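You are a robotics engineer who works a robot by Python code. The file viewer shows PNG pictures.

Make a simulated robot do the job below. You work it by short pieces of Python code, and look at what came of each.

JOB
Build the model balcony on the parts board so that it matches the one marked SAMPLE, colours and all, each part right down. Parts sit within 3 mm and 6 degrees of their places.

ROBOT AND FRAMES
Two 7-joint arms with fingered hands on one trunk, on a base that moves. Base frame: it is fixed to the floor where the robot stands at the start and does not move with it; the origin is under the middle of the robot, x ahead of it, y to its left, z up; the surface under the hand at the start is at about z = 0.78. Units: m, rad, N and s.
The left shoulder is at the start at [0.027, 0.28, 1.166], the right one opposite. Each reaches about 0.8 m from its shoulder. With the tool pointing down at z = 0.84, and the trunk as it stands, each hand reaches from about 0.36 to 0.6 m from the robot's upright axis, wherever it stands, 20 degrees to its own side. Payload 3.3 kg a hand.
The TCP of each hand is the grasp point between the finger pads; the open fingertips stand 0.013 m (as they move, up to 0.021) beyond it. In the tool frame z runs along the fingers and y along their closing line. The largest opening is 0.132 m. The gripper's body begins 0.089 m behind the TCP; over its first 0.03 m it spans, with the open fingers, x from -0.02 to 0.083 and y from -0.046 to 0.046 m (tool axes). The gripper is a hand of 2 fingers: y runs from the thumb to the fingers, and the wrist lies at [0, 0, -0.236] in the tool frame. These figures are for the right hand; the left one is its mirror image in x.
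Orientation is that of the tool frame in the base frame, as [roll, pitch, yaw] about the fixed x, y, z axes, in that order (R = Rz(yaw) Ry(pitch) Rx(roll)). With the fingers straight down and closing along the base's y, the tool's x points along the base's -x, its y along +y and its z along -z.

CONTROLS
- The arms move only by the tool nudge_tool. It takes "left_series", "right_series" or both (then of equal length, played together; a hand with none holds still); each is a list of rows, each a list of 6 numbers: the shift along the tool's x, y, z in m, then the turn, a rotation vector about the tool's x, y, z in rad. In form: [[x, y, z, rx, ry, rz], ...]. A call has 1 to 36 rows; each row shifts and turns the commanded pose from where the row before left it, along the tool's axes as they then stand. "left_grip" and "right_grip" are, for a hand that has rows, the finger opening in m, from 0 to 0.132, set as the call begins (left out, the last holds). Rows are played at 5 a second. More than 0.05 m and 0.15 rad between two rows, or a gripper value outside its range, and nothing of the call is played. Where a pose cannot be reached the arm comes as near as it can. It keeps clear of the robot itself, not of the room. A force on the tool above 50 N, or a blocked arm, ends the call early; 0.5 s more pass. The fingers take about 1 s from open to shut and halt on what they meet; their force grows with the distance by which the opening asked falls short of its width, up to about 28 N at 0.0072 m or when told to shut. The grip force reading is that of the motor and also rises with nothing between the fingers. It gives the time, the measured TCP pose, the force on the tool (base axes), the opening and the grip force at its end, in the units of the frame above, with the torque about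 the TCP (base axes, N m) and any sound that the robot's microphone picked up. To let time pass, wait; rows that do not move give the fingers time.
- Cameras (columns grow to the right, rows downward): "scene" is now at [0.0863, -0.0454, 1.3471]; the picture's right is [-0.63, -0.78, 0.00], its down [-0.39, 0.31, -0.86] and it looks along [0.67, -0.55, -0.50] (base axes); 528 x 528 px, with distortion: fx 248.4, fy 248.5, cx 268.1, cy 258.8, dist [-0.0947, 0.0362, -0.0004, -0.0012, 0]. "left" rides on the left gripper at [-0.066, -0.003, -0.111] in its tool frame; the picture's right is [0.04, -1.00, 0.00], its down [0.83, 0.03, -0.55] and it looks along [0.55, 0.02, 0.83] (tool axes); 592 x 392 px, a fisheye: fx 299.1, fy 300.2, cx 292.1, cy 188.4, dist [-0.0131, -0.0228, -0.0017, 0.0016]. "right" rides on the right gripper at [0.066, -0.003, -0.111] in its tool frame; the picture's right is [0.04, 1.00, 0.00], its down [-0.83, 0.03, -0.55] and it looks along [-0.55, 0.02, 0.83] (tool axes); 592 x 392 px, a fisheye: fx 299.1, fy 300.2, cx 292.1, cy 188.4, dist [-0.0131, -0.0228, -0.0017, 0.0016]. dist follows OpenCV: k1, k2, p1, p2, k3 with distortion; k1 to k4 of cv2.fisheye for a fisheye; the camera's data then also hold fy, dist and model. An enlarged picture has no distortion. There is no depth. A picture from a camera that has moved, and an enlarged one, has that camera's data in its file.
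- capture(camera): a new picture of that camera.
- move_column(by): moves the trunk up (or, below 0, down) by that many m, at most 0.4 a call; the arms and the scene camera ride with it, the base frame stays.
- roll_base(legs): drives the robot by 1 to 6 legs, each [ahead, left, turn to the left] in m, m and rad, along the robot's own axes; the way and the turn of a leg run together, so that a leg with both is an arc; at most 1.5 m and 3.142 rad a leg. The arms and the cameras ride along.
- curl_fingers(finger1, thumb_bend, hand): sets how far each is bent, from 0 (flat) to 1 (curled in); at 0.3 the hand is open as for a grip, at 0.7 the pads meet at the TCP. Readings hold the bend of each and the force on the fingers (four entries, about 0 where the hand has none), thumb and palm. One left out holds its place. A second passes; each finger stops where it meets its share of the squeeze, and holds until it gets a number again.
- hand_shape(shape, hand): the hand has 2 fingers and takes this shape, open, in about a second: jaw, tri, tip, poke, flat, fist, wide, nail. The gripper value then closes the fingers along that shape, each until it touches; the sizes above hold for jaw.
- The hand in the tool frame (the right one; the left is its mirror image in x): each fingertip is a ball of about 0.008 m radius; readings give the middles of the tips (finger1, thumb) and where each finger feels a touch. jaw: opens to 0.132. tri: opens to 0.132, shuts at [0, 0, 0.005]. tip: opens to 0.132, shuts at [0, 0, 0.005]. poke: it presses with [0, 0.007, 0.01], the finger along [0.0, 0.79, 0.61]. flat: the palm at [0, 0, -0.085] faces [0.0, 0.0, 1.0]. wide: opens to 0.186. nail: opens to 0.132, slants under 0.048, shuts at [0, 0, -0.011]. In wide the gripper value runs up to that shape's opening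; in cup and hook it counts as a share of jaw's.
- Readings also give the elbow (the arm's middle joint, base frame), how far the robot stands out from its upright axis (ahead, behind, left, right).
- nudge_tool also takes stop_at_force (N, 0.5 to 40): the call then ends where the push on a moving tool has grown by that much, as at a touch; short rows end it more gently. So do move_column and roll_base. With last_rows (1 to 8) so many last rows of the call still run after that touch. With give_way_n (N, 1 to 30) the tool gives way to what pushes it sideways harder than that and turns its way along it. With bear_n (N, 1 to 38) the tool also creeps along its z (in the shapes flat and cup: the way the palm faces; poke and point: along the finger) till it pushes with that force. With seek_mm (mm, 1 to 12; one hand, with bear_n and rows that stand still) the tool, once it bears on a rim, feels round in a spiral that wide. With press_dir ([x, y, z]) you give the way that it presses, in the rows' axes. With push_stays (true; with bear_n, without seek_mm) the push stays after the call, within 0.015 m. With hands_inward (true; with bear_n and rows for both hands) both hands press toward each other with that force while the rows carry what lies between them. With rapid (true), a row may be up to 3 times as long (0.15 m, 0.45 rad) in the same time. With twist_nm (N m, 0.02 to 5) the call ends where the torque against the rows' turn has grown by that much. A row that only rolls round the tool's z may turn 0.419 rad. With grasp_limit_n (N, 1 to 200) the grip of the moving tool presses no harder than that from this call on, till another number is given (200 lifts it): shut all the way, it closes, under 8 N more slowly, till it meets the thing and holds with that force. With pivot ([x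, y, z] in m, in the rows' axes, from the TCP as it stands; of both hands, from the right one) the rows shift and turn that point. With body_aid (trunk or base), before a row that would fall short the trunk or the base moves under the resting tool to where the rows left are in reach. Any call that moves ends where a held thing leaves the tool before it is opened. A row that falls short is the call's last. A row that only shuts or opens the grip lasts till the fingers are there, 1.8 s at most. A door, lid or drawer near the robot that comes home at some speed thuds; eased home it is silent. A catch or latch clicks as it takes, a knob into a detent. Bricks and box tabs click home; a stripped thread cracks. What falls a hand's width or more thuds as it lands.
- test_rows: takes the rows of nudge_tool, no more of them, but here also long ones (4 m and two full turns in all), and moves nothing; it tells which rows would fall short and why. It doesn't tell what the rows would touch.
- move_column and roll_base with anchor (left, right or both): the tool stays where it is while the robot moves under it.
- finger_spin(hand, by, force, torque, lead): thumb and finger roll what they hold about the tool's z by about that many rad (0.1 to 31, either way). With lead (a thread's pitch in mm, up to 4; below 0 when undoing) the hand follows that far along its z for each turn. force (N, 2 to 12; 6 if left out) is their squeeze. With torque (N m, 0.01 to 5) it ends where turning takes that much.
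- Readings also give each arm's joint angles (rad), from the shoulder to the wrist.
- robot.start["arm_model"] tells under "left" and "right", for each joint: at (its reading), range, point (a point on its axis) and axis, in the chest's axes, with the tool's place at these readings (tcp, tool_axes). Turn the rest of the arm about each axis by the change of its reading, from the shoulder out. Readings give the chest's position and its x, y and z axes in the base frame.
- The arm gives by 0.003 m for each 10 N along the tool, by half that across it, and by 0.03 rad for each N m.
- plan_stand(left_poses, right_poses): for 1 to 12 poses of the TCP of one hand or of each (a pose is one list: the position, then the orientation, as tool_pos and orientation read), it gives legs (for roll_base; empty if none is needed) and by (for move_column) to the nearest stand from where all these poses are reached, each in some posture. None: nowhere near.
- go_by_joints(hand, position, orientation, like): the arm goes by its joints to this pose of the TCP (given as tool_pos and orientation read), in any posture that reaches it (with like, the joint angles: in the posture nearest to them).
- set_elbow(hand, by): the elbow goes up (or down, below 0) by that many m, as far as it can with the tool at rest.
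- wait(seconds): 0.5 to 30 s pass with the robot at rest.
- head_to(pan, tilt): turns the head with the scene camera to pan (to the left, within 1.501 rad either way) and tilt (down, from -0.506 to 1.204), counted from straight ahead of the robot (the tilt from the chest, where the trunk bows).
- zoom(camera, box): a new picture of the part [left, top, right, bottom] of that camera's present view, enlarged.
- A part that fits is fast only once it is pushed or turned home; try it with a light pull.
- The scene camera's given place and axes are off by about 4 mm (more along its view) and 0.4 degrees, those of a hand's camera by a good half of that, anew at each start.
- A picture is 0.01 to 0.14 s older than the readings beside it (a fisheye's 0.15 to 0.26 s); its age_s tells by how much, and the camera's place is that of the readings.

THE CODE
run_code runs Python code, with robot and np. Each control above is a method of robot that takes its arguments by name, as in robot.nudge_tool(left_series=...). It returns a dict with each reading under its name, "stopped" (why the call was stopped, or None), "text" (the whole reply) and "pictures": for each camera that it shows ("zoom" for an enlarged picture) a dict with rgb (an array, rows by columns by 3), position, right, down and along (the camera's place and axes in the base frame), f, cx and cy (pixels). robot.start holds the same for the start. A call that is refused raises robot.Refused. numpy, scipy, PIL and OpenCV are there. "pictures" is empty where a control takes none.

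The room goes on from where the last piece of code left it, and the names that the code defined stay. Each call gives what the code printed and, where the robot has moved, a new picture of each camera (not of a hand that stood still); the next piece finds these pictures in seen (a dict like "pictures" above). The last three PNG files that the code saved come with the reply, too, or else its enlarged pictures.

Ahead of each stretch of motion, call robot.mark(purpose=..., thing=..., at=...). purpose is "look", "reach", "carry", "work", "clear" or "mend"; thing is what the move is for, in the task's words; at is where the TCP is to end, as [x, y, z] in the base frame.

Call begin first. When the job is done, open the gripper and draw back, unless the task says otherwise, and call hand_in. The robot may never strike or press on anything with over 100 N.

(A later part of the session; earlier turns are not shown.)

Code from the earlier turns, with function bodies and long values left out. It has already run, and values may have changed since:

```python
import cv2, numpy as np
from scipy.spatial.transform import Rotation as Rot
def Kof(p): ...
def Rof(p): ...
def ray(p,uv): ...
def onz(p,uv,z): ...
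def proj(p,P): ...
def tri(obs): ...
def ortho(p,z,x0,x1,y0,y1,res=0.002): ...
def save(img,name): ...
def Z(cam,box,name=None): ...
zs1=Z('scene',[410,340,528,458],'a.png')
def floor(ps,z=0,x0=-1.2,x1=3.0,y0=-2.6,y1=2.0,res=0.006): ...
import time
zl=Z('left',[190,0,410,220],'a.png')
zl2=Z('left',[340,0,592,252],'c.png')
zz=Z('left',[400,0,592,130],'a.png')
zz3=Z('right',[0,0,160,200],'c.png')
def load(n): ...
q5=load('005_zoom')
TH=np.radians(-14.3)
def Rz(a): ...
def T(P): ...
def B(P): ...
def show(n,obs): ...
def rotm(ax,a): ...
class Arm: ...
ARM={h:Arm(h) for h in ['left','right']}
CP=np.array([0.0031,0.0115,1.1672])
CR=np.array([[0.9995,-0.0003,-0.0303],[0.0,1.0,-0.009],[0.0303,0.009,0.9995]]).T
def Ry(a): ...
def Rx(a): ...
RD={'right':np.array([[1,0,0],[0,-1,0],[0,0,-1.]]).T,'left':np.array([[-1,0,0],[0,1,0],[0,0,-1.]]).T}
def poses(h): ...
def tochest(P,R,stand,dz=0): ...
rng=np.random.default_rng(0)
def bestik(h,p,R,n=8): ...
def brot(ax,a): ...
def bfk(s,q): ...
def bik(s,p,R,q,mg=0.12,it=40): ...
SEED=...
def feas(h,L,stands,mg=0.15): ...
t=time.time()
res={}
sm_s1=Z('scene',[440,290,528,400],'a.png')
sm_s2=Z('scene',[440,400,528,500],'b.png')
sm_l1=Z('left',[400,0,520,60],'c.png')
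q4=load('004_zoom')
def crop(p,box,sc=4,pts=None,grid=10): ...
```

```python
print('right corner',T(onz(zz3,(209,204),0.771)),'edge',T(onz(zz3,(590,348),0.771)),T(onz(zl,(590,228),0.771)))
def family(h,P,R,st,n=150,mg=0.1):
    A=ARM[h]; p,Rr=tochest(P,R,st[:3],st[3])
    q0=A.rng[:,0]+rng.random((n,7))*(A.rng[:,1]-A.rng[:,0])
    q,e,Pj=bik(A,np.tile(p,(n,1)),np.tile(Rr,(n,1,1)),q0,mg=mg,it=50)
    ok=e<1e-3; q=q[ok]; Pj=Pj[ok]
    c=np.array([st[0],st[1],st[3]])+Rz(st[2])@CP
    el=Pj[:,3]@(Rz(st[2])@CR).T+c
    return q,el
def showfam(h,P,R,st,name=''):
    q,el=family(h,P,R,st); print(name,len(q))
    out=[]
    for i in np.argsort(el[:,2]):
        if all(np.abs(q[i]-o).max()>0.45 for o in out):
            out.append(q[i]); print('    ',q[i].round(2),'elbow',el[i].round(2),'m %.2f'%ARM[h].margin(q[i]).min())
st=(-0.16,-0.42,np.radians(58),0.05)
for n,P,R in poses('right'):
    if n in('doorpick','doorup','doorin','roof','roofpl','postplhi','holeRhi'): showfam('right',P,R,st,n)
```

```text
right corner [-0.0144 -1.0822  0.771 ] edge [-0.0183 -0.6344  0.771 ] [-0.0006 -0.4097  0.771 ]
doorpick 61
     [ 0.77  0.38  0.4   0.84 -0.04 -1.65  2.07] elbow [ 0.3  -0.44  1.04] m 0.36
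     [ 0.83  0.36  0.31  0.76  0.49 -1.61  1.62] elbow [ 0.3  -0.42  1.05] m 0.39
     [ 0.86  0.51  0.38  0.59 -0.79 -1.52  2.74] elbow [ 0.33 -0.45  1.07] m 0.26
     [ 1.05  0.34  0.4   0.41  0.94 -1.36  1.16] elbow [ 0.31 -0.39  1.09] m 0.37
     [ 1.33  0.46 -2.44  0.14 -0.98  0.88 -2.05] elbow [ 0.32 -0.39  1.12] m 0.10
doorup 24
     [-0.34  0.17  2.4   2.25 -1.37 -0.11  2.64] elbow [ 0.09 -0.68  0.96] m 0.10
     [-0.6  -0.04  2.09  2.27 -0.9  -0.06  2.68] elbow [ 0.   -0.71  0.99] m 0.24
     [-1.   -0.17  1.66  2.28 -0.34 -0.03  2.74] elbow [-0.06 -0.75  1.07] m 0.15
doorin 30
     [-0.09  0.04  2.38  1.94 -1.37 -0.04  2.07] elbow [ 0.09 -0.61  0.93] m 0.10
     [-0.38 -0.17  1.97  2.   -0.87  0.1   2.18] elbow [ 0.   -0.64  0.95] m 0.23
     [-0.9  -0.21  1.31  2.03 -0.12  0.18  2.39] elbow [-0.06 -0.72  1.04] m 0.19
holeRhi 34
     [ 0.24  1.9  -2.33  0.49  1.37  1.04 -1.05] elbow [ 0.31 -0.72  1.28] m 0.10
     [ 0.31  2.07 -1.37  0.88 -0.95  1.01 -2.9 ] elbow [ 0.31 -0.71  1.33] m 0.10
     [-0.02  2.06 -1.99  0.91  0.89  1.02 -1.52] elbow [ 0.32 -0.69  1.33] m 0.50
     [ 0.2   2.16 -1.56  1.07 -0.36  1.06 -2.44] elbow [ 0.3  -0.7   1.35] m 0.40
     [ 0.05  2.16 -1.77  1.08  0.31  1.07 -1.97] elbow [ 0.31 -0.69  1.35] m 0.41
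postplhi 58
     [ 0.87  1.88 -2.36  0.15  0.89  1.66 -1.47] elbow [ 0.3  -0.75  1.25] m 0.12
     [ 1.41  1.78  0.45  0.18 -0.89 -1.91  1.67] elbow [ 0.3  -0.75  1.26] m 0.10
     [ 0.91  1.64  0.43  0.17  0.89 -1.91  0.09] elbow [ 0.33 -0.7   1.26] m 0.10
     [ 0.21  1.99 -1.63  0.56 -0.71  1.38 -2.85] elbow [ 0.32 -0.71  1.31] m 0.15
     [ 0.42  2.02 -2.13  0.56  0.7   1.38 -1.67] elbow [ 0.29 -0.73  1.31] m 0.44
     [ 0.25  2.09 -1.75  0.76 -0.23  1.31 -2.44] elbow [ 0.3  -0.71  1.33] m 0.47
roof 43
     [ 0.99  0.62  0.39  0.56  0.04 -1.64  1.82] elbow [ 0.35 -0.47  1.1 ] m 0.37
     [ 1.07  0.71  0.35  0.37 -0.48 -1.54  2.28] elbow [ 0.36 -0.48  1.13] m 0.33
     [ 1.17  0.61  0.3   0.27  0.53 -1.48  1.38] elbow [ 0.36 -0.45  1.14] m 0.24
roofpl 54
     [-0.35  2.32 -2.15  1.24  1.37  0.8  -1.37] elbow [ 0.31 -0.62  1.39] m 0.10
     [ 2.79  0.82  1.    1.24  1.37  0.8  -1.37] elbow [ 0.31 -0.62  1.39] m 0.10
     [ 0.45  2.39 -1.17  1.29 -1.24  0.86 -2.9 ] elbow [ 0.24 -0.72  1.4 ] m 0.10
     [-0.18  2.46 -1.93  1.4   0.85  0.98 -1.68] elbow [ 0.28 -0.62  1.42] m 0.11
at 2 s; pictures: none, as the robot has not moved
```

```python
from scipy.spatial.transform import Slerp
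BOX={'sample':((0.095,0.375),(-0.405,-0.29),(0.77,1.035)),'chim':((0.22,0.25),(-0.39,-0.36),(1.0,1.08)),'tub':((0.11,0.39),(-0.85,-0.48),(0.77,0.87)),'wall':((0.41,0.44),(-0.92,-0.675),(0.77,1.0)),'table':((0,1.05),(-1.08,0),(0.7,0.78))}
def boxd(P,b):
    lo=np.array([x[0] for x in b]);hi=np.array([x[1] for x in b])
    return np.linalg.norm(np.maximum(0,np.maximum(lo-P,P-hi)),axis=-1)
def clear_arm(Pw):
    # Pw N,7,3 joint points in T
    pts=[]
    for i,j in[(1,3),(3,4),(4,5),(5,6)]:
        for u in np.linspace(0,1,6): pts.append(Pw[:,i]*(1-u)+Pw[:,j]*u)
    pts=np.stack(pts,1)
    return np.min([boxd(pts,b).min(1) for b in BOX.values()],0)-0.05
def interp(way,dp=0.03,da=0.12):
    out=[]
    for (P0,R0),(P1,R1) in zip(way[:-1],way[1:]):
        P0=np.array(P0,float);P1=np.array(P1,float); rv=Rot.from_matrix(R1@R0.T).as_rotvec()
        n=int(max(1,np.ceil(np.linalg.norm(P1-P0)/dp),np.ceil(np.linalg.norm(rv)/da)))
        for k in range(1,n+1): out.append((P0+(P1-P0)*k/n,Rot.from_rotvec(rv*k/n).as_matrix()@R0))
    return out
def frames(stands):
    Rr=np.array([Rz(s[2])@CR for s in stands]); c=np.array([np.array([s[0],s[1],s[3]])+Rz(s[2])@(CP+np.array([-0.004,0.0085,0.003])) for s in stands]); return Rr,c
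def track(h,q,Rr,c,path,it=4,mg=0.05,gain=0.15):
    s=ARM[h]; lo=s.rng[:,0]+mg;hi=s.rng[:,1]-mg
    E=[];C=[];Q=[]
    for P,R in path:
        p=np.einsum('nji,nj->ni',Rr,P-c); Rt=Rr.transpose(0,2,1)@R
        for k in range(it+1):
            pp,RR,Pj,A=bfk(s,q)
            e=np.c_[p-pp,0.3*Rot.from_matrix(Rt@RR.transpose(0,2,1)).as_rotvec()]
            if k==it: break
            J=np.concatenate([np.cross(A,pp[:,None]-Pj),0.3*A],2).transpose(0,2,1)
            g=gain*(np.exp(-(q-s.rng[:,0])/0.2)-np.exp(-(s.rng[:,1]-q)/0.2))*(k<it-2)
            act=np.ones_like(q)
            for _ in range(2):
                Ja=J*act[:,None]; ga=g*act
                dq=ga+np.einsum('nji,nj->ni',Ja,np.linalg.solve(Ja@Ja.transpose(0,2,1)+2e-4*np.eye(6),(e-np.einsum('nij,nj->ni',Ja,ga))[...,None])[...,0])
                bad=((q>=hi-1e-6)&(dq>0))|((q<=lo+1e-6)&(dq<0)); act=act*(~bad)
            dq*=np.minimum(1,0.25/np.maximum(np.abs(dq).max(1),1e-9))[:,None]
            q=np.clip(q+dq,lo,hi)
        E.append(np.linalg.norm(e,axis=1)); C.append(clear_arm(np.einsum('nij,nkj->nki',Rr,Pj)+c[:,None])); Q.append(q)
    return np.array(E),np.array(C),np.array(Q)
def starts(h,P,R,stands,n=24):
    s=ARM[h]; Rr,c=frames(stands); idx=np.repeat(np.arange(len(stands)),n)
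    p=np.einsum('nji,nj->ni',Rr[idx],np.array(P)-c[idx]); Rt=Rr[idx].transpose(0,2,1)@R
    q0=s.rng[:,0]+rng.random((len(idx),7))*(s.rng[:,1]-s.rng[:,0])
    q,e,Pj=bik(s,p,Rt,q0,mg=0.08,it=35)
    cl=clear_arm(np.einsum('nij,nkj->nki',Rr[idx],Pj)+c[idx][:,None])
    ok=(e<1e-3)&(cl>0.0)
    return idx[ok],q[ok],Rr[idx[ok]],c[idx[ok]]
def xmin(a,dz):
    a=np.radians(abs(a)); k=abs(np.cos(a))+abs(np.sin(a))
    hw=0.10 if dz<0.16 else 0.135
    return -(hw*k-0.02*(k-1)+0.03)
t=time.time()
DOOR={}
for h,sg,ys in [('right',1,np.arange(-0.2,-0.66,-0.05)),('left',-1,np.arange(-0.3,-0.76,-0.05))]:
    D=RD[h]; U=Ry(-np.pi/2)@D
    stands=[(xmin(a,dz),y,np.radians(sg*a),dz) for a in (30,45,60,75,90,105) for y in ys for dz in (-0.05,0.05,0.15,0.25)]
    idx,q,Rr,c=starts(h,(0.528,-0.316,0.795),D,stands)
    path=interp([((0.528,-0.316,0.795),D),((0.528,-0.316,0.87),D),((0.5,-0.55,1.06),Ry(-0.6)@D),((0.426,-0.79,1.13),U),((0.426,-0.79,1.005),U)])
    E,C,Q=track(h,q,Rr,c,path)
    sc=np.maximum(E[-6:].max(0),E.max(0)/4)
    print(h,len(idx),time.time()-t)
    seenst=set()
    for i in np.argsort(sc+np.maximum(0,0.03-C.min(0)))[:200]:
        if idx[i] in seenst: continue
        seenst.add(idx[i]); s_=stands[idx[i]]
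        print('  x%.2f y%.2f a%d dz%.2f Eend %.3f Emax %.3f clr %.3f'%(s_[0],s_[1],round(np.degrees(s_[2])),s_[3],E[-6:,i].max(),E[:,i].max(),C[:,i].min()),q[i].round(2),Q[-6,i].round(2),Q[-1,i].round(2))
        if len(seenst)>11: break
```

```text
right 1106 4.081033945083618
  x-0.16 y-0.20 a45 dz0.05 Eend 0.007 Emax 0.060 clr 0.052 [ 1.35  0.71 -1.88  0.3  -1.22  0.38 -2.67] [ 1.31  2.48 -2.39  1.36  1.06  0.2  -2.72] [ 1.87  2.5  -2.52  1.06  0.88  0.5  -2.95]
  x-0.15 y-0.25 a75 dz0.15 Eend 0.023 Emax 0.111 clr 0.082 [-0.37  1.34 -0.39  1.04 -0.76  0.17 -2.29] [-1.1   0.74 -1.89  0.77  0.6  -1.88 -0.84] [-0.91  0.5  -1.72  0.33 -0.   -1.6  -0.56]
  x-0.16 y-0.20 a60 dz0.05 Eend 0.019 Emax 0.127 clr 0.056 [ 1.38  0.62  1.93  1.01  1.28 -0.04 -0.61] [ 2.32  1.87  0.79  1.2   0.45 -1.96 -0.49] [ 2.36  2.08  1.11  0.87  0.08 -1.83 -0.49]
  x-0.13 y-0.35 a90 dz0.15 Eend 0.026 Emax 0.132 clr 0.082 [-0.26  1.54 -1.21  1.28 -0.07  0.26 -1.6 ] [-1.1   0.57 -1.8   0.94  0.5  -1.96 -0.76] [-0.96  0.23 -1.58  0.29  0.17 -1.63 -0.74]
  x-0.16 y-0.20 a60 dz0.15 Eend 0.015 Emax 0.136 clr 0.082 [ 0.9   0.75  1.83  0.24  1.13 -0.35  0.07] [ 2.27  2.09  0.96  0.82  0.74 -1.86 -0.96] [ 2.33  2.5   1.23  0.08 -0.   -1.42 -0.58]
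  x-0.15 y-0.45 a105 dz0.15 Eend 0.041 Emax 0.107 clr 0.074 [-0.92  1.42 -0.7   1.06  0.1   0.42 -1.39] [-1.1   0.52 -1.67  1.17  0.41 -1.96 -0.69] [-0.97  0.3  -1.41  0.76  0.01 -1.81 -0.64]
  x-0.13 y-0.30 a90 dz0.15 Eend 0.043 Emax 0.113 clr 0.082 [ 0.14  1.53 -1.88  1.27  0.21  0.26 -1.5 ] [-1.1   0.51 -1.95  0.9   0.82 -1.96 -0.99] [-1.    0.25 -1.57  0.34 -0.   -1.63 -0.54]
  x-0.15 y-0.30 a75 dz0.15 Eend 0.050 Emax 0.177 clr 0.082 [ 0.98  0.71  2.16  0.84  1.15 -0.25 -0.33] [ 2.29  2.05  1.19  1.36  0.06 -1.96 -0.44] [ 2.33  2.49  1.39  0.67 -0.06 -1.79 -0.57]
  x-0.15 y-0.25 a75 dz0.05 Eend 0.019 Emax 0.165 clr 0.018 [ 1.58  0.89  2.13  1.36  1.03  0.09 -0.97] [ 1.81  2.22  1.51  1.06  0.05 -1.96 -0.22] [ 2.1   2.42  1.46  0.75 -0.09 -1.83 -0.34]
  x-0.15 y-0.40 a105 dz0.15 Eend 0.053 Emax 0.106 clr 0.064 [ 0.05  1.32 -2.42  0.92  0.82  0.2  -0.83] [-1.1   0.35 -1.97  0.98  1.03 -1.96 -1.13] [-0.97 -0.04 -1.43  0.08  0.   -1.44 -0.58]
  x-0.15 y-0.20 a75 dz0.15 Eend 0.061 Emax 0.090 clr 0.082 [-0.49  1.45 -0.68  1.09 -0.39  0.34 -2.07] [-1.1   0.54 -1.65  0.37 -0.34 -1.62 -0.04] [-0.98  0.52 -1.7   0.37 -0.   -1.58 -0.5 ]
  x-0.15 y-0.50 a105 dz0.15 Eend 0.063 Emax 0.114 clr 0.074 [-0.79  1.4  -0.53  1.   -0.24  0.44 -1.57] [-1.1   0.73 -1.62  1.43  0.31 -1.96 -0.65] [-0.95  0.48 -1.38  1.07 -0.   -1.96 -0.68]
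left 1216 8.446722984313965
  x-0.15 y-0.35 a-105 dz0.15 Eend 0.000 Emax 0.000 clr 0.082 [ 2.57  2.    1.11  0.8   1.01  0.04 -0.89] [ 1.45 -0.34  2.2   1.76 -0.52  0.43  0.29] [ 1.13 -0.22  2.23  1.32 -0.61  0.65  0.37]
  x-0.15 y-0.30 a-105 dz0.15 Eend 0.000 Emax 0.000 clr 0.082 [ 1.93  1.89  2.48  1.12  0.38  0.32 -1.45] [ 1.36 -0.31  1.99  1.54 -0.35  0.6   0.26] [ 1.06 -0.15  2.03  1.06 -0.45  0.84  0.36]
  x-0.15 y-0.30 a-105 dz0.05 Eend 0.000 Emax 0.000 clr 0.082 [ 2.88  1.58  0.85  1.35  1.03  0.1  -1.12] [ 1.66 -0.34  2.06  1.71 -0.46  0.48  0.02] [ 1.38 -0.23  2.18  1.44 -0.59  0.6   0.17]
  x-0.13 y-0.35 a-90 dz0.05 Eend 0.000 Emax 0.003 clr 0.069 [ 1.95  1.24  1.98  1.61  0.83  0.08 -1.29] [ 0.89 -0.32  0.35  1.46  1.26  0.36  0.83] [ 0.79 -0.32  0.52  1.14  1.22  0.5   1.24]
  x-0.15 y-0.35 a-105 dz0.05 Eend 0.000 Emax 0.003 clr 0.082 [ 2.74  1.79  0.65  1.16  1.31 -0.1  -0.99] [ 0.85 -0.29  0.79  1.92  0.87  0.27  0.53] [ 0.64 -0.27  0.84  1.64  0.94  0.37  0.98]
  x-0.13 y-0.40 a-90 dz0.05 Eend 0.000 Emax 0.005 clr 0.076 [ 1.16  1.24  2.32  1.46  1.23 -0.1  -1.17] [ 0.73 -0.32  0.24  1.76  1.28  0.27  0.69] [ 0.57 -0.32  0.35  1.47  1.26  0.36  1.14]
  x-0.15 y-0.40 a-105 dz0.15 Eend 0.000 Emax 0.011 clr 0.082 [ 2.37  2.29  0.82  0.21  1.13 -0.21 -0.43] [ 1.51 -0.35  2.34  1.97 -0.61  0.3   0.39] [ 1.15 -0.26  2.35  1.54 -0.66  0.52  0.48]
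  x-0.13 y-0.30 a-90 dz0.15 Eend 0.001 Emax 0.014 clr 0.082 [ 0.89  0.89  2.49  1.2   1.12 -0.29 -0.65] [ 1.37 -0.32  2.27  0.87 -1.04  0.79 -0.38] [ 0.99 -0.05  1.61  0.21 -0.21  1.4   0.41]
  x-0.13 y-0.30 a-90 dz0.05 Eend 0.000 Emax 0.023 clr 0.064 [ 2.89  1.23  1.68  1.69  0.19  0.21 -1.49] [ 1.71 -0.35  2.5   1.12 -1.13  0.59 -0.54] [ 1.26 -0.28  2.19  0.74 -1.05  0.87 -0.39]
  x-0.15 y-0.45 a-105 dz0.15 Eend 0.000 Emax 0.035 clr 0.082 [ 2.    2.34  2.48  0.6   0.44  0.63 -1.66] [ 1.52 -0.35  2.45  2.15 -0.68  0.19  0.54] [ 1.14 -0.31  2.42  1.72 -0.66  0.42  0.63]
  x-0.13 y-0.30 a-90 dz-0.05 Eend 0.004 Emax 0.023 clr 0.026 [ 2.89  0.92  1.56  1.86  0.32  0.34 -1.47] [ 1.94 -0.35  2.52  1.15 -1.13  0.57 -0.74] [ 1.64 -0.35  2.45  1.08 -1.1   0.62 -0.49]
  x-0.13 y-0.35 a-90 dz0.15 Eend 0.010 Emax 0.034 clr 0.074 [ 0.63  0.88  2.49  1.11  1.24 -0.46 -0.62] [ 1.5  -0.35  2.52  1.18 -1.13  0.57 -0.28] [ 0.99 -0.24  2.09  0.62 -1.02  0.97 -0.19]
at 2 s; pictures: none, as the robot has not moved
```

```python
h='left'; D=RD[h]
def seq(pick,place,R0,R1=None,zt=1.08,zlift=None):
    R1=R0 if R1 is None else R1
    a=np.array(pick);b=np.array(place)
    return [(a,R0),(np.r_[a[:2],a[2]+0.08],R0),(np.r_[(a[:2]+b[:2])/2,zt],R1),(np.r_[b[:2],zt],R1),(b,R1)]
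TASK={'bal':seq((0.513,-0.417,0.835),(0.495,-0.836,0.92),D,zt=1.02),
 'pot':seq((0.51,-0.59,0.80),(0.535,-0.69,0.82),D,zt=0.88),
 'post':seq((0.635,-0.63,0.90),(0.495,-0.882,0.975),D,zt=1.06),
 'rail+':seq((0.447,-0.49,0.795),(0.495,-0.79,0.925),Rz(np.pi/2)@D,zt=1.04),
 'rail-':seq((0.447,-0.49,0.795),(0.495,-0.79,0.925),Rz(-np.pi/2)@D,zt=1.04),
 'roof':seq((0.6,-0.39,0.85),(0.44,-0.79,1.06),D,zt=1.09)}
stands=[(xmin(a,dz),y,np.radians(-a),dz) for a in (75,90,100) for y in (-0.45,-0.52,-0.58,-0.64) for dz in (0.0,0.07,0.14)]
tab={}
for n,w in TASK.items():
    idx,q,Rr,c=starts(h,*w[0],stands,n=30)
    E,C,Q=track(h,q,Rr,c,interp(w))
    M=np.minimum(Q-ARM[h].rng[:,0],ARM[h].rng[:,1]-Q).min(2)
    for k in range(len(stands)):
        ii=np.where(idx==k)[0]
        if len(ii)==0: tab[n,k]=None; continue
        i=ii[np.argmin(E[:,ii].max(0)*20-M[:,ii].min(0)+10*np.maximum(0,0.03-C[:,ii].min(0)))]
        tab[n,k]=(E[:,i].max(),M[:,i].min(),C[:,i].min(),Q[0,i],Q[-1,i])
for k,s_ in enumerate(stands):
    print('y%.2f a%4d dz%.2f'%(s_[1],round(np.degrees(s_[2])),s_[3]),' | '.join(n+(' ---------' if tab[n,k] is None else ' %2d %.2f %2d'%(tab[n,k][0]*1000,tab[n,k][1],tab[n,k][2]*100)) for n in TASK))
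k=[i for i,s_ in enumerate(stands) if abs(s_[1]+0.52)<1e-6 and abs(s_[2]+np.pi/2)<1e-6 and s_[3]==0.07][0]
for n in TASK: print(n,tab[n,k])
```

```text
y-0.45 a -75 dz0.00 bal 51 0.05  5 | pot  0 0.27  4 | post 47 0.05  3 | rail+ 24 0.05  6 | rail- 24 0.05  6 | roof 17 0.05  5
y-0.45 a -75 dz0.07 bal 45 0.05  5 | pot  0 0.24  4 | post 37 0.07  8 | rail+  9 0.05  6 | rail-  9 0.05  6 | roof  0 0.07 10
y-0.45 a -75 dz0.14 bal 44 0.05  6 | pot  0 0.05  4 | post --------- | rail+ 15 0.05  6 | rail- 18 0.05  6 | roof  0 0.17 16
y-0.52 a -75 dz0.00 bal  3 0.05  6 | pot  0 0.38  4 | post 10 0.05  7 | rail+  0 0.23  6 | rail-  0 0.15  6 | roof  0 0.21  8
y-0.52 a -75 dz0.07 bal  0 0.10  6 | pot  0 0.18  4 | post  0 0.05 11 | rail+  0 0.26  6 | rail-  0 0.14  6 | roof  0 0.16 13
y-0.52 a -75 dz0.14 bal  3 0.05  6 | pot  0 0.21  4 | post  0 0.14 11 | rail+  0 0.22  6 | rail-  0 0.09  6 | roof  0 0.13 17
y-0.58 a -75 dz0.00 bal  0 0.28  6 | pot  0 0.31  4 | post  4 0.05 11 | rail+  0 0.37  6 | rail-  7 0.05  6 | roof  0 0.22 11
y-0.58 a -75 dz0.07 bal  0 0.27  6 | pot  0 0.14  4 | post  0 0.16 11 | rail+  0 0.30  6 | rail-  0 0.08  6 | roof  0 0.43 15
y-0.58 a -75 dz0.14 bal  0 0.23  6 | pot  0 0.22  4 | post  0 0.05 11 | rail+  0 0.16  6 | rail-  0 0.21  6 | roof  0 0.31 17
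y-0.64 a -75 dz0.00 bal  0 0.35  6 | pot  0 0.40  4 | post  0 0.17 11 | rail+  0 0.18  6 | rail- 13 0.05  6 | roof  0 0.07 11
y-0.64 a -75 dz0.07 bal  0 0.23  6 | pot  0 0.38  4 | post  0 0.31 11 | rail+  0 0.40  6 | rail- 13 0.05  6 | roof  0 0.19 15
y-0.64 a -75 dz0.14 bal  0 0.25  6 | pot  0 0.45  4 | post 46 0.05 11 | rail+  0 0.23  6 | rail-  0 0.10  6 | roof  0 0.24 13
y-0.45 a -90 dz0.00 bal  0 0.23  6 | pot  0 0.34  4 | post  0 0.06  8 | rail+  0 0.24  6 | rail-  0 0.05  6 | roof  0 0.13  8
y-0.45 a -90 dz0.07 bal  0 0.21  6 | pot  0 0.33  4 | post  3 0.05 11 | rail+  0 0.29  6 | rail-  0 0.16  6 | roof  0 0.27 13
y-0.45 a -90 dz0.14 bal  0 0.05  6 | pot  0 0.43  4 | post 19 0.05 11 | rail+  0 0.22  6 | rail-  0 0.22  6 | roof  0 0.12 17
y-0.52 a -90 dz0.00 bal  0 0.18  6 | pot  0 0.47  4 | post  0 0.08 11 | rail+  0 0.29  6 | rail- 25 0.05  6 | roof  0 0.05  9
y-0.52 a -90 dz0.07 bal  0 0.29  6 | pot  0 0.48  4 | post  0 0.32 11 | rail+  0 0.33  6 | rail- 11 0.05  6 | roof  0 0.14 12
y-0.52 a -90 dz0.14 bal  0 0.22  6 | pot  0 0.61  4 | post  0 0.26 11 | rail+  0 0.28  6 | rail-  0 0.05  6 | roof  0 0.25 17
y-0.58 a -90 dz0.00 bal  0 0.07  6 | pot  0 0.21  4 | post  0 0.20 11 | rail+  0 0.33  6 | rail- 218 0.05  4 | roof 24 0.05 15
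y-0.58 a -90 dz0.07 bal  0 0.18  6 | pot  0 0.37  4 | post  0 0.29 11 | rail+  0 0.33  6 | rail- 116 0.05  6 | roof  0 0.05 15
y-0.58 a -90 dz0.14 bal  0 0.31  6 | pot  0 0.66  4 | post  0 0.24 11 | rail+  0 0.38  6 | rail- 135 0.05  3 | roof  0 0.05 15
y-0.64 a -90 dz0.00 bal 54 0.05  8 | pot  0 0.45  4 | post  0 0.17 11 | rail+  0 0.20  6 | rail- 183 0.05  4 | roof 41 0.05 14
y-0.64 a -90 dz0.07 bal 48 0.05  6 | pot  0 0.44  4 | post  0 0.26 11 | rail+  0 0.20  6 | rail- 160 0.05  6 | roof 234 0.05  9
y-0.64 a -90 dz0.14 bal  0 0.18  6 | pot  0 0.67  4 | post  0 0.40 11 | rail+  0 0.31  6 | rail- 135 0.05  3 | roof ---------
y-0.45 a-100 dz0.00 bal  0 0.17  6 | pot  0 0.45  4 | post  0 0.16 11 | rail+  0 0.21  6 | rail-  6 0.05  6 | roof  1 0.05  9
y-0.45 a-100 dz0.07 bal  0 0.20  6 | pot  0 0.46  4 | post  0 0.25 11 | rail+  0 0.28  6 | rail-  0 0.08  6 | roof  0 0.11 13
y-0.45 a-100 dz0.14 bal  0 0.17  6 | pot  0 0.68  4 | post  0 0.21 11 | rail+  0 0.32  6 | rail-  0 0.05  6 | roof  0 0.08 16
y-0.52 a-100 dz0.00 bal 51 0.05  6 | pot  0 0.29  4 | post  0 0.19 11 | rail+  0 0.20  6 | rail- 219 0.05  4 | roof 58 0.05 14
y-0.52 a-100 dz0.07 bal  1 0.05  6 | pot  0 0.49  4 | post  0 0.34 11 | rail+  0 0.20  6 | rail- 19 0.05  6 | roof 42 0.05 15
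y-0.52 a-100 dz0.14 bal  0 0.15  6 | pot  0 0.60  4 | post  0 0.45 11 | rail+  0 0.34  6 | rail- 133 0.05  4 | roof 171 0.05  7
y-0.58 a-100 dz0.00 bal 652 0.05  8 | pot  0 0.37  4 | post  0 0.19 11 | rail+  0 0.05  6 | rail- 157 0.05  2 | roof 219 0.05  5
y-0.58 a-100 dz0.07 bal 59 0.05  6 | pot  0 0.50  4 | post  0 0.23 11 | rail+  0 0.17  6 | rail- --------- | roof 194 0.05 11
y-0.58 a-100 dz0.14 bal  0 0.05  6 | pot  0 0.61  4 | post  7 0.05 11 | rail+  0 0.17  6 | rail- 29 0.05  6 | roof ---------
y-0.64 a-100 dz0.00 bal 627 0.05  8 | pot  0 0.16  4 | post  0 0.05 11 | rail+ 550 0.05  6 | rail- --------- | roof ---------
y-0.64 a-100 dz0.07 bal 167 0.05  0 | pot  0 0.26  4 | post  0 0.22 11 | rail+ 13 0.05  6 | rail- 182 0.05  0 | roof ---------
y-0.64 a-100 dz0.14 bal 203 0.05  8 | pot  0 0.47  4 | post 120 0.05 10 | rail+  0 0.16  6 | rail- 26 0.05  6 | roof ---------
bal (np.float64(4.305624691637923e-08), np.float64(0.2864843676632174), np.float64(0.06538360923833604), array([ 2.6806,  1.284 ,  1.2228,  1.7036,  0.8398,  0.1639, -1.5336]), array([ 2.0469,  0.493 ,  2.2094,  1.4046,  0.7657,  0.5095, -0.4122]))
pot (np.float64(2.462734957626947e-07), np.float64(0.48497489460567245), np.float64(0.045037913082424094), array([ 0.5644,  1.9294, -1.6272,  1.7731, -0.4817,  0.1292, -1.6603]), array([ 0.3931,  1.6865, -1.1094,  1.4572, -0.8349,  0.185 , -1.6962]))
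post (np.float64(1.1465051374178862e-07), np.float64(0.3197416392983916), np.float64(0.11581466810867984), array([ 2.3292,  1.0673,  1.8485,  1.1264,  0.7938,  0.6649, -0.8501]), array([ 2.1409,  0.4883,  2.2459,  1.2265,  0.7776,  0.733 , -0.2849]))
rail+ (np.float64(1.3817647861136506e-08), np.float64(0.3294229494422969), np.float64(0.06139832372996658), array([ 2.1633,  1.1757,  1.8753,  2.0076,  0.7307, -0.1203,  0.0473]), array([2.0709, 0.4753, 2.0842, 1.5764, 0.8293, 0.4073, 1.0436]))
rail- (np.float64(0.011702825510293032), np.float64(0.04999999999999982), np.float64(0.06138564286309803), array([ 1.3815,  0.9934,  2.1464,  1.959 ,  1.2541, -0.2566, -2.9465]), array([ 2.0285,  0.4592,  2.0424,  1.5633,  0.9043,  0.3821, -2.0615]))
roof (np.float64(3.249918708865318e-07), np.float64(0.14423858427218894), np.float64(0.12163772450376283), array([ 1.6179,  2.2525, -1.8906,  0.9515, -1.3111,  0.1712, -2.8481]), array([-0.0543,  2.2606, -0.2194,  1.7989, -1.0803,  0.5946, -1.2371]))
at 2 s; pictures: none, as the robot has not moved
```

```python
leg=Z('scene',[215,375,385,528],'a.png')
lb=Z('left',[200,0,380,120],'b.png')
def edge_overlay(p,z=0.771):
    im=p['rgb'].copy()
    for xo,col in[(0,(255,0,0)),(-0.016,(0,0,255))]:
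        for y in np.arange(0,-1.1,-0.02):
            u,v=proj(p,B((xo,y,z)))
            if 0<u<600 and 0<v<600: cv2.circle(im,(int(u),int(v)),1,col,-1)
    return im
save(np.hstack([edge_overlay(zz3),edge_overlay(zl2)]),'c.png')
```

```text
at 2 s; pictures: a.png, b.png, c.png
```

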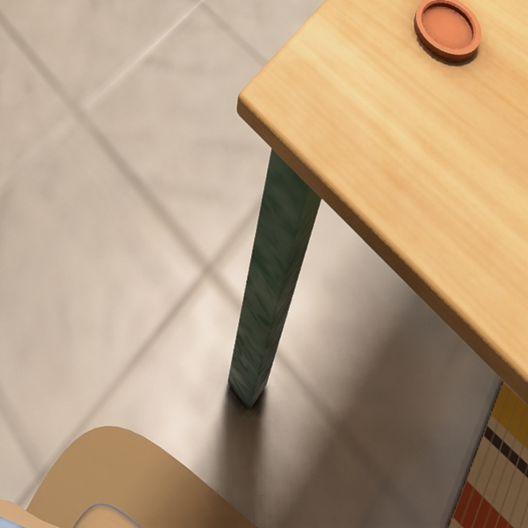

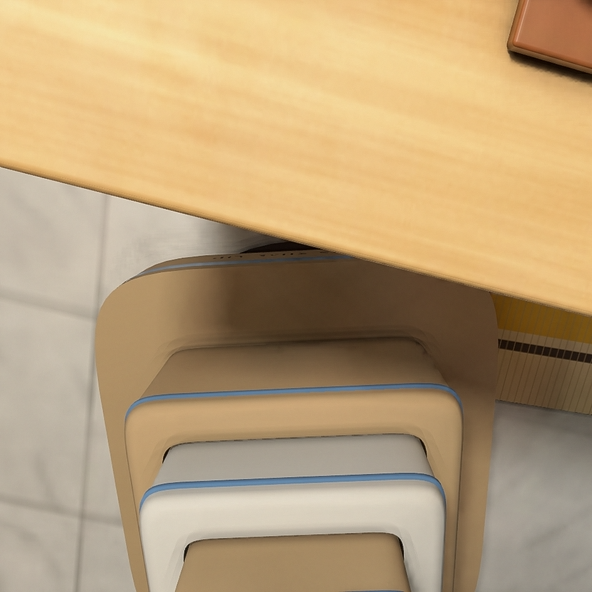

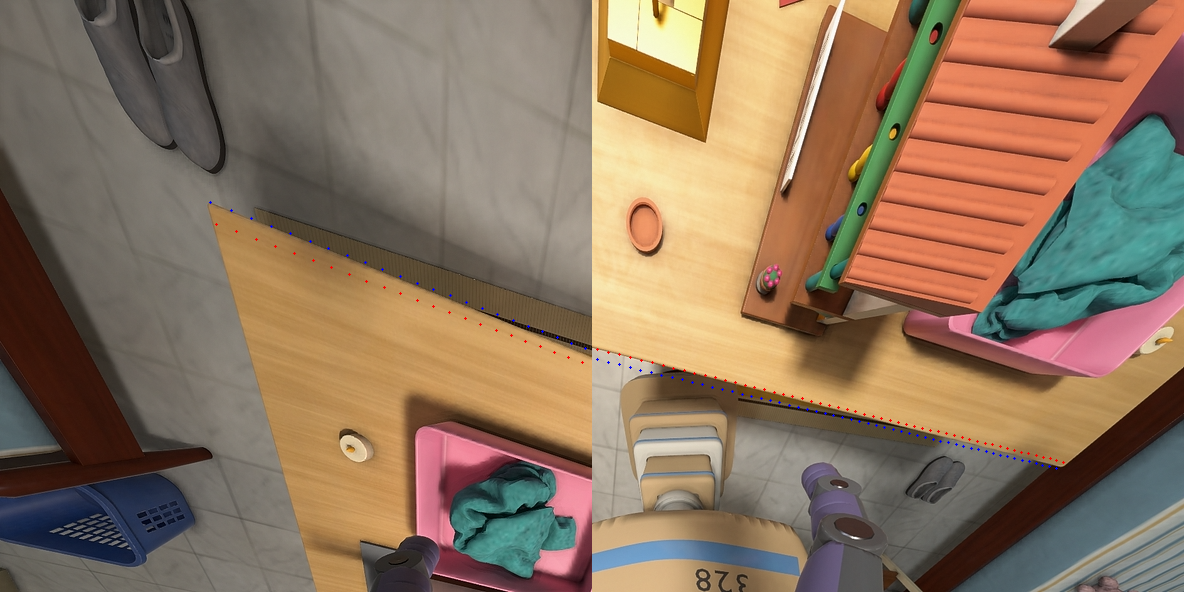

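```python
for uv in [(249,407),(229,386),(265,388)]: print('foot',T(onz(leg,uv,0)))
print('corner',T(onz(leg,(240,97),0.771)))
for uv in [(100,310),(130,280),(200,257),(280,243),(495,300),(497,400),(110,450)]: print('base',onz(lb,uv,0.19))
for uv in [(108,427),(70,445),(35,500),(160,450),(250,522)]: print('base s',onz(leg,uv,0.19))
def arc_to(p0,p1):
    d=Rz(-p0[2])[:2,:2]@(np.array(p1[:2])-np.array(p0[:2])); th=p1[2]-p0[2]
    if abs(th)<1e-6: return [d[0],d[1],0.0]
    v=Rz(-th/2)[:2,:2]@d*(th/2)/np.sin(th/2); return [float(v[0]),float(v[1]),float(th)]
def sweep(p0,legs):
    p=np.array(p0,float);out=[p.copy()]
    for a,l,th in legs:
        for k in range(60):
            p[:2]+=Rz(p[2]+th/120)[:2,:2]@np.array([a,l])/60; p[2]+=th/60; out.append(p.copy())
    return np.array(out)
def rrect_d(pt,p,hx,hy,r):
    d=np.abs(Rz(-p[2])[:2,:2]@(np.array(pt)-p[:2]))-np.array([hx-r,hy-r]); return np.linalg.norm(np.maximum(d,0))+min(d.max(),0)-r
p0=np.r_[T((-0.0004,-0.0009,0))[:2],-0.003-TH]
way=[p0,(-0.30,-0.36,np.radians(-10)),(-0.225,-0.40,np.radians(-90)),(-0.145,-0.40,np.radians(-90))]
legs=[arc_to(a,b) for a,b in zip(way[:-1],way[1:])]; print(np.round(legs,3))
sw=sweep(p0,legs); print(sw[-1])
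print('leg clr',[round(rrect_d((0.045,-0.05),p,0.285,0.27,0.08)-0.025,3) for p in sw[::10]])
print('edge clr',[round(-0.012-(p[0]+0.1*(abs(np.cos(p[2]))+abs(np.sin(p[2])))),3) for p in sw[::10]])
```

```text
foot [ 0.0327 -0.0703  0.    ]
foot [ 0.029  -0.0381  0.    ]
foot [ 0.0626 -0.0734  0.    ]
corner [ 0.0054 -0.0074  0.771 ]
base [0.2168 0.2394 0.19  ]
base [0.2477 0.1976 0.19  ]
base [0.2683 0.111  0.19  ]
base [0.2788 0.0155 0.19  ]
base [ 0.2074 -0.2423  0.19  ]
base [ 0.0898 -0.2552  0.19  ]
base [0.0473 0.2566 0.19  ]
base s [0.2339 0.2059 0.19  ]
base s [0.2003 0.2336 0.19  ]
base s [0.1483 0.2403 0.19  ]
base s [0.2492 0.1465 0.19  ]
base s [0.2539 0.0387 0.19  ]
[[ 0.003 -0.12  -0.421]
 [ 0.086  0.034 -1.396]
 [ 0.     0.08   0.   ]]
[-0.145  -0.4    -1.5708]
leg clr [np.float64(0.078), np.float64(0.069), np.float64(0.057), np.float64(0.049), np.float64(0.052), np.float64(0.066), np.float64(0.088), np.float64(0.119), np.float64(0.142), np.float64(0.138), np.float64(0.108), np.float64(0.063), np.float64(0.061), np.float64(0.055), np.float64(0.049), np.float64(0.045), np.float64(0.042), np.float64(0.041), np.float64(0.04)]
edge clr [np.float64(0.174), np.float64(0.175), np.float64(0.177), np.float64(0.182), np.float64(0.182), np.float64(0.176), np.float64(0.172), np.float64(0.141), np.float64(0.118), np.float64(0.102), np.float64(0.096), np.float64(0.1), np.float64(0.113), np.float64(0.1), np.float64(0.086), np.float64(0.073), np.float64(0.06), np.float64(0.046), np.float64(0.033)]
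at 2 s; pictures: none, as the robot has not moved
```

```python
D=RD['left']; U=Ry(-np.pi/2)@D
for st in [(-0.145,-0.40,np.radians(-90),0.0),(-0.145,-0.40,np.radians(-90),0.07),(-0.145,-0.40,np.radians(-90),0.12),(-0.145,-0.45,np.radians(-90),0.07)]:
    print(st)
    showfam('left',(0.426,-0.79,1.125),U,st,'up')
    showfam('left',(0.426,-0.79,1.005),U,st,'in')
st=(-0.145,-0.40,np.radians(-90),0.07)
showfam('left',(0.528,-0.316,0.795),D,st,'pick')
```

```text
(-0.145, -0.4, np.float64(-1.5707963267948966), 0.0)
up 36
     [ 0.82 -0.22  0.16  1.79  1.37  0.18  0.57] elbow [ 0.08 -0.65  0.98] m 0.10
in 29
     [ 0.6  -0.22  0.2   1.58  1.37  0.22  0.99] elbow [ 0.08 -0.6   0.94] m 0.10
(-0.145, -0.4, np.float64(-1.5707963267948966), 0.07)
up 29
     [ 0.67 -0.22  0.18  1.7   1.37  0.2   0.81] elbow [ 0.08 -0.62  1.02] m 0.10
in 24
     [ 0.55 -0.21  0.26  1.35  1.37  0.27  1.28] elbow [ 0.08 -0.59  1.  ] m 0.10
(-0.145, -0.4, np.float64(-1.5707963267948966), 0.12)
up 37
     [ 0.6  -0.22  0.2   1.58  1.37  0.22  0.99] elbow [ 0.08 -0.6   1.06] m 0.10
in 40
     [ 0.57 -0.21  0.33  1.1   1.37  0.33  1.51] elbow [ 0.09 -0.6   1.05] m 0.10
(-0.145, -0.45, np.float64(-1.5707963267948966), 0.07)
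up 32
     [ 0.53 -0.22  0.13  1.97  1.36  0.15  0.67] elbow [ 0.08 -0.64  1.  ] m 0.10
in 26
     [ 0.36 -0.22  0.19  1.64  1.37  0.21  1.18] elbow [ 0.08 -0.6   0.97] m 0.10
pick 82
     [-0.08  0.36  1.84  1.5   0.06 -1.87  1.26] elbow [ 0.26 -0.39  0.98] m 0.13
     [ 0.    0.41  2.06  1.46 -0.54 -1.89  1.63] elbow [ 0.28 -0.41  0.98] m 0.12
     [-0.17  0.37  1.67  1.46  0.55 -1.89  0.95] elbow [ 0.27 -0.37  0.98] m 0.12
     [ 1.99  2.44 -1.98  1.26 -1.34 -0.23 -2.72] elbow [ 0.34 -0.24  1.15] m 0.12
     [ 1.2   1.33  2.47  1.36  1.06  0.01 -1.16] elbow [ 0.42 -0.47  1.2 ] m 0.10
     [ 1.8   1.42  2.12  1.41  0.84  0.13 -1.31] elbow [ 0.43 -0.45  1.23] m 0.45
     [-1.05  1.7  -1.25  1.43  0.77  0.17 -1.35] elbow [ 0.43 -0.44  1.23] m 0.10
     [ 1.48  2.22 -2.31  1.43 -0.74  0.18 -2.32] elbow [ 0.38 -0.27  1.24] m 0.25
     [ 2.26  1.45  1.77  1.43  0.74  0.18 -1.38] elbow [ 0.43 -0.44  1.24] m 0.71
     [-0.56  1.7  -1.63  1.44  0.67  0.2  -1.42] elbow [ 0.43 -0.43  1.24] m 0.59
     [ 2.74  1.44  1.39  1.45  0.64  0.21 -1.44] elbow [ 0.43 -0.43  1.25] m 0.23
     [ 0.12  1.74 -2.14  1.47  0.49  0.25 -1.54] elbow [ 0.43 -0.41  1.26] m 0.42
     [ 0.59  1.82 -2.39  1.49  0.26  0.29 -1.69] elbow [ 0.42 -0.38  1.27] m 0.18
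     [ 1.04  2.   -2.45  1.49 -0.18  0.3  -1.96] elbow [ 0.41 -0.33  1.27] m 0.12
at 2 s; pictures: none, as the robot has not moved
```

```python
h='left'
stands=[(x,y,np.radians(-a),dz) for x in (-0.17,-0.20,-0.23,-0.26) for a in (70,80,90,100) for y in (-0.36,-0.40,-0.44,-0.48) for dz in (0.0,0.07)]
idx,q,Rr,c=starts(h,(0.528,-0.316,0.795),D,stands,n=30)
path=interp([((0.528,-0.316,0.795),D),((0.528,-0.316,0.87),D),((0.48,-0.55,1.06),Ry(-0.6)@D),((0.426,-0.79,1.13),U),((0.426,-0.79,1.005),U)])
E,C,Q=track(h,q,Rr,c,path)
M=np.minimum(Q-ARM[h].rng[:,0],ARM[h].rng[:,1]-Q).min(2)
sc=E.max(0)*20-M[-6:].min(0)-0.5*M.min(0)+10*np.maximum(0,0.04-C.min(0))
seenst=set()
for i in np.argsort(sc):
    if idx[i] in seenst: continue
    seenst.add(idx[i]); s_=stands[idx[i]]
    print('x%.2f y%.2f a%d dz%.2f Emax %.3f Mend %.2f Mall %.2f clr %.3f'%(s_[0],s_[1],round(np.degrees(s_[2])),s_[3],E[:,i].max(),M[-6:,i].min(),M[:,i].min(),C[:,i].min()),q[i].round(2),Q[-6,i].round(2),Q[-1,i].round(2))
    if len(seenst)>19: break
```

```text
x-0.17 y-0.36 a-100 dz0.07 Emax 0.000 Mend 0.13 Mall 0.05 clr 0.076 [ 2.27  1.67  1.52  1.14  0.98  0.18 -1.12] [ 0.81 -0.28  0.72  1.8   0.92  0.26  0.64] [ 0.64 -0.24  0.79  1.49  0.96  0.39  1.08]
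x-0.23 y-0.36 a-90 dz0.07 Emax 0.000 Mend 0.12 Mall 0.05 clr 0.076 [ 1.75  1.57  2.49  0.93  0.61  0.55 -1.21] [ 0.97 -0.28  0.81  1.48  0.78  0.34  0.7 ] [ 0.84 -0.21  0.9   1.15  0.78  0.53  1.06]
x-0.20 y-0.36 a-90 dz0.07 Emax 0.000 Mend 0.12 Mall 0.05 clr 0.065 [ 0.6   1.15  2.44  0.81  1.39 -0.31 -0.53] [ 0.9  -0.28  0.63  1.49  0.96  0.33  0.77] [ 0.79 -0.23  0.73  1.15  0.97  0.49  1.17]
x-0.17 y-0.36 a-90 dz0.07 Emax 0.000 Mend 0.12 Mall 0.05 clr 0.076 [ 1.21  1.25  2.41  1.24  1.1   0.03 -0.98] [ 0.85 -0.28  0.46  1.5   1.13  0.32  0.82] [ 0.76 -0.26  0.6   1.14  1.11  0.48  1.24]
x-0.17 y-0.40 a-90 dz0.07 Emax 0.000 Mend 0.12 Mall 0.05 clr 0.076 [ 2.01  1.48  1.98  1.27  0.79  0.25 -1.28] [ 0.72 -0.28  0.38  1.73  1.15  0.22  0.74] [ 0.58 -0.26  0.47  1.39  1.15  0.34  1.19]
x-0.20 y-0.40 a-90 dz0.07 Emax 0.000 Mend 0.11 Mall 0.05 clr 0.076 [ 1.79  1.56  2.25  1.06  0.77  0.38 -1.21] [ 0.77 -0.29  0.55  1.71  0.99  0.21  0.71] [ 0.62 -0.24  0.59  1.39  1.02  0.34  1.15]
x-0.23 y-0.48 a-80 dz0.07 Emax 0.000 Mend 0.11 Mall 0.05 clr 0.076 [ 1.94  1.61  2.49  0.83  0.42  0.68 -1.5 ] [ 0.66 -0.29  0.37  1.81  1.04  0.06  0.71] [ 0.48 -0.23  0.37  1.49  1.06  0.19  1.17]
x-0.23 y-0.36 a-100 dz0.07 Emax 0.000 Mend 0.10 Mall 0.09 clr 0.062 [ 2.13  2.03  1.91  0.31  1.    0.65 -0.83] [ 1.15 -0.31  1.36  1.77  0.28  0.27  0.42] [ 0.95 -0.25  1.47  1.5   0.22  0.46  0.71]
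x-0.20 y-0.36 a-90 dz0.00 Emax 0.000 Mend 0.11 Mall 0.05 clr 0.044 [ 1.93  1.31  1.77  1.23  1.11  0.25 -1.01] [ 1.04 -0.29  0.61  1.57  0.96  0.29  0.57] [ 0.82 -0.26  0.64  1.38  0.98  0.37  0.95]
x-0.17 y-0.40 a-90 dz0.00 Emax 0.000 Mend 0.11 Mall 0.05 clr 0.049 [ 2.27  1.34  1.5   1.4   1.01  0.23 -1.24] [ 0.88 -0.29  0.37  1.8   1.14  0.2   0.51] [ 0.63 -0.27  0.4   1.61  1.16  0.26  0.93]
x-0.23 y-0.40 a-90 dz0.07 Emax 0.000 Mend 0.11 Mall 0.05 clr 0.076 [ 2.26  1.67  1.86  0.78  0.77  0.55 -1.14] [ 0.85 -0.3   0.74  1.69  0.81  0.21  0.66] [ 0.68 -0.24  0.77  1.38  0.84  0.37  1.07]
x-0.20 y-0.44 a-90 dz0.07 Emax 0.000 Mend 0.11 Mall 0.05 clr 0.076 [ 1.63  1.69  2.49  0.99  0.72  0.46 -1.32] [ 0.66 -0.29  0.5   1.91  1.01  0.12  0.64] [ 0.47 -0.24  0.51  1.59  1.06  0.23  1.12]
x-0.23 y-0.48 a-80 dz0.00 Emax 0.000 Mend 0.10 Mall 0.05 clr 0.051 [ 2.6   1.43  1.46  0.93  0.87  0.59 -1.19] [ 0.83 -0.3   0.36  1.88  1.06  0.02  0.47] [ 0.55 -0.24  0.32  1.69  1.08  0.09  0.92]
x-0.20 y-0.40 a-90 dz0.00 Emax 0.000 Mend 0.10 Mall 0.05 clr 0.058 [ 2.36  1.41  1.43  1.19  1.04  0.32 -1.12] [ 0.93 -0.3   0.54  1.79  0.98  0.18  0.48] [ 0.67 -0.26  0.53  1.6   1.03  0.25  0.91]
x-0.23 y-0.40 a-80 dz0.00 Emax 0.000 Mend 0.10 Mall 0.05 clr 0.040 [ 1.61  1.21  2.    0.91  1.22  0.26 -0.77] [ 1.03 -0.3   0.46  1.44  1.04  0.22  0.67] [ 0.83 -0.26  0.47  1.23  1.04  0.32  1.04]
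x-0.23 y-0.44 a-80 dz0.00 Emax 0.000 Mend 0.10 Mall 0.05 clr 0.044 [ 1.75  1.34  1.99  0.88  1.14  0.37 -0.9 ] [ 0.92 -0.3   0.39  1.67  1.05  0.12  0.57] [ 0.68 -0.25  0.38  1.48  1.07  0.19  0.98]
x-0.23 y-0.48 a-90 dz0.07 Emax 0.000 Mend 0.10 Mall 0.05 clr 0.054 [ 2.15  2.04  2.18  0.28  0.76  0.88 -1.23] [ 0.64 -0.3   0.65  2.05  0.86 -0.01  0.58] [ 0.39 -0.24  0.62  1.74  0.93  0.14  1.08]
x-0.20 y-0.44 a-90 dz0.00 Emax 0.000 Mend 0.10 Mall 0.05 clr 0.050 [ 2.88  1.52  0.79  1.05  1.15  0.28 -1.08] [ 0.84 -0.3   0.49  1.99  1.    0.09  0.4 ] [ 0.54 -0.25  0.47  1.8   1.06  0.15  0.86]
x-0.20 y-0.44 a-80 dz0.00 Emax 0.000 Mend 0.10 Mall 0.05 clr 0.050 [ 1.78  1.22  1.89  1.17  1.14  0.24 -1.03] [ 0.87 -0.31  0.25  1.7   1.18  0.13  0.58] [ 0.64 -0.27  0.26  1.51  1.18  0.2   0.99]
x-0.26 y-0.40 a-80 dz0.00 Emax 0.000 Mend 0.09 Mall 0.05 clr 0.044 [ 1.92  1.38  2.16  0.74  0.91  0.67 -0.93] [ 1.1  -0.31  0.65  1.41  0.86  0.26  0.61] [ 0.89 -0.26  0.66  1.21  0.86  0.36  0.96]
at 2 s; pictures: none, as the robot has not moved
```

```python
way=[p0,(-0.295,-0.37,np.radians(-12)),(-0.19,-0.41,np.radians(-90))]
legs=[arc_to(a,b) for a,b in zip(way[:-1],way[1:])]; print(np.round(legs,3))
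sw=sweep(p0,legs)
lc=min(rrect_d((0.047,-0.055),p,0.285,0.26,0.08)-0.025 for p in sw); ec=min(-0.012-(p[0]+0.1*(abs(np.cos(p[2]))+abs(np.sin(p[2])))) for p in sw)
print(lc,ec)
assert lc>0.035 and ec>0.04
def brief(r,h='left'):
    P=np.array(r[h+'_tool_pos']); R=Rot.from_euler('xyz',r[h+'_orientation']).as_matrix()
    print('t',r['clock'],'stopped',r['stopped'],'| T',T(P),'F',r[h+'_ft_force'],'tq',r[h+'_torque'],'w',r[h+'_gripper_width'],'gf',r[h+'_grasp_force'])
    print('   q',r[h+'_joint angles'],'elbow',T(r[h+'_elbow']).round(3),'base',T(list(r['robot x, y, heading'][:2])+[0])[:2],round(np.degrees(r['robot x, y, heading'][2]-TH),2))
endL=B((-0.19+0.0,-0.41-0.28,1.23))
robot.mark(purpose='reach',thing='door on the parts board',at=[float(v) for v in endL])
r=robot.move_column(by=0.07); brief(r)
r=robot.roll_base(legs=[[float(v) for v in l] for l in legs]); brief(r)
r=robot.head_to(pan=1.35,tilt=0.65); print(r['text']); last=r
```

```text
[[ 0.01  -0.13  -0.456]
 [ 0.105  0.061 -1.361]]
0.044953852958081304 0.06961318384781087
t 3.2 stopped None | T [-0.0336 -0.1799  1.231 ] F [0.5, 0.0, 0.3] tq [0.02, -0.02, 0.01] w 0.1318 gf 0.1
   q [2.806, -0.29, -2.037, 1.316, -0.913, 1.325, -1.356] elbow [-0.223 -0.039  1.484] base [-0.3073 -0.2413] 14.13
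t 8.2 stopped None | T [-0.1974 -0.6856  1.2321] F [0.6, 0.6, 0.1] tq [-0.01, 0.02, 0.03] w 0.1318 gf 0.0
   q [2.805, -0.197, -2.019, 1.412, -0.93, 1.281, -1.367] elbow [ 0.014 -0.535  1.491] base [-0.1855 -0.4079] -89.23
clock: 9.7
left_tool_pos: [-0.0027, -0.4601, 1.2316]
left_orientation: [3.134, 0.003, 1.332]
left_ft_force: [0.2, 0.6, 0.0]
left_torque: [0.0, 0.01, 0.02]
left_gripper_width: 0.1318
left_grasp_force: 0.2
left_shape: jaw
left_bend: [0.3, 0.3]
left_finger forces: [0.0, 0.1, 0.1, 0.0, 0.0, 0.0]
left_fingertips: [[-0.0005, 0.0745, 0.0049], [-0.0003, -0.0747, 0.0047]]
left_joint angles: [2.803, -0.195, -2.018, 1.415, -0.93, 1.278, -1.365]
left_elbow: [0.2383, -0.3652, 1.4913]
right_tool_pos: [-0.4525, -0.3772, 1.2063]
right_orientation: [-3.14, 0.002, 1.334]
right_ft_force: [0.2, 0.3, 0.3]
right_torque: [0.04, -0.01, 0.01]
right_gripper_width: 0.1317
right_grasp_force: 0.1
right_shape: jaw
right_bend: [0.3, 0.3]
right_finger forces: [0.0, 0.0, 0.0, 0.0, 0.0, 0.0]
right_fingertips: [[0.0001, 0.074, 0.0061], [-0.0001, -0.0739, 0.0045]]
right_joint angles: [-0.15, 2.585, 0.251, 1.623, -1.447, 0.974, 0.346]
right_elbow: [-0.3621, -0.1768, 1.4779]
trunk travel left (down, up): [-0.515, 0.245]
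robot x, y, heading: [0.0765, -0.1923, -1.805]
stands out: [0.37, 0.313, 0.326, 0.554]
chest position: [0.0598, -0.1863, 1.2361]
chest axes: [[-0.2336, -0.9723, -0.0127], [0.9722, -0.2337, 0.0126], [-0.0153, -0.0094, 0.9998]]
head pan, tilt: [1.347, 0.648]
at 10 s; pictures: scene, right, left
```

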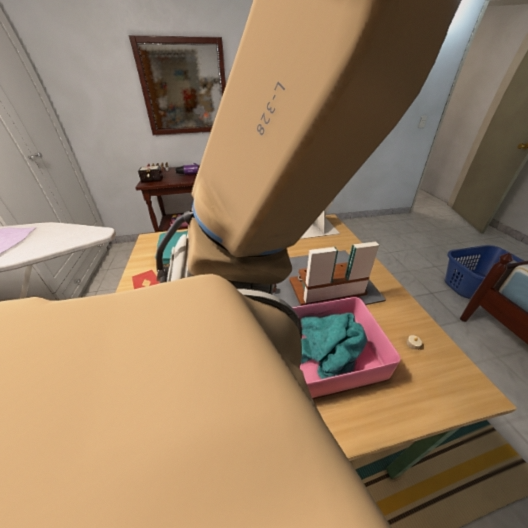

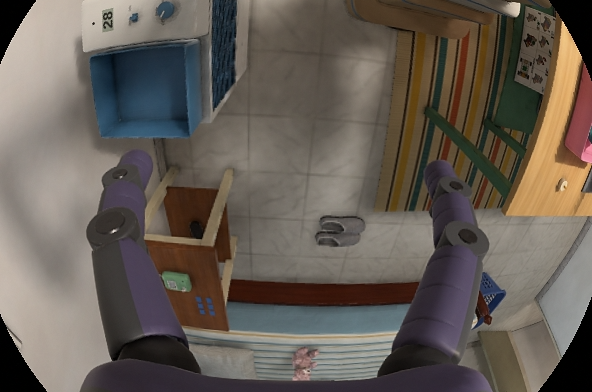

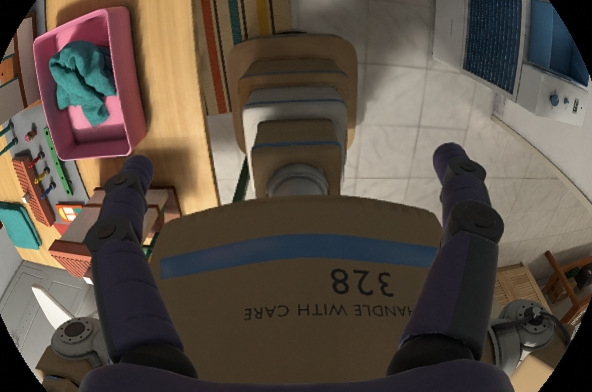

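```python
SA=dict(seen)
hA=Z('scene',[295,228,385,318],'a.png')
lA=Z('left',[0,40,130,250],'b.png')
rA=Z('right',[400,0,592,200],'c.png')
```

```text
at 10 s; pictures: a.png, b.png, c.png
```

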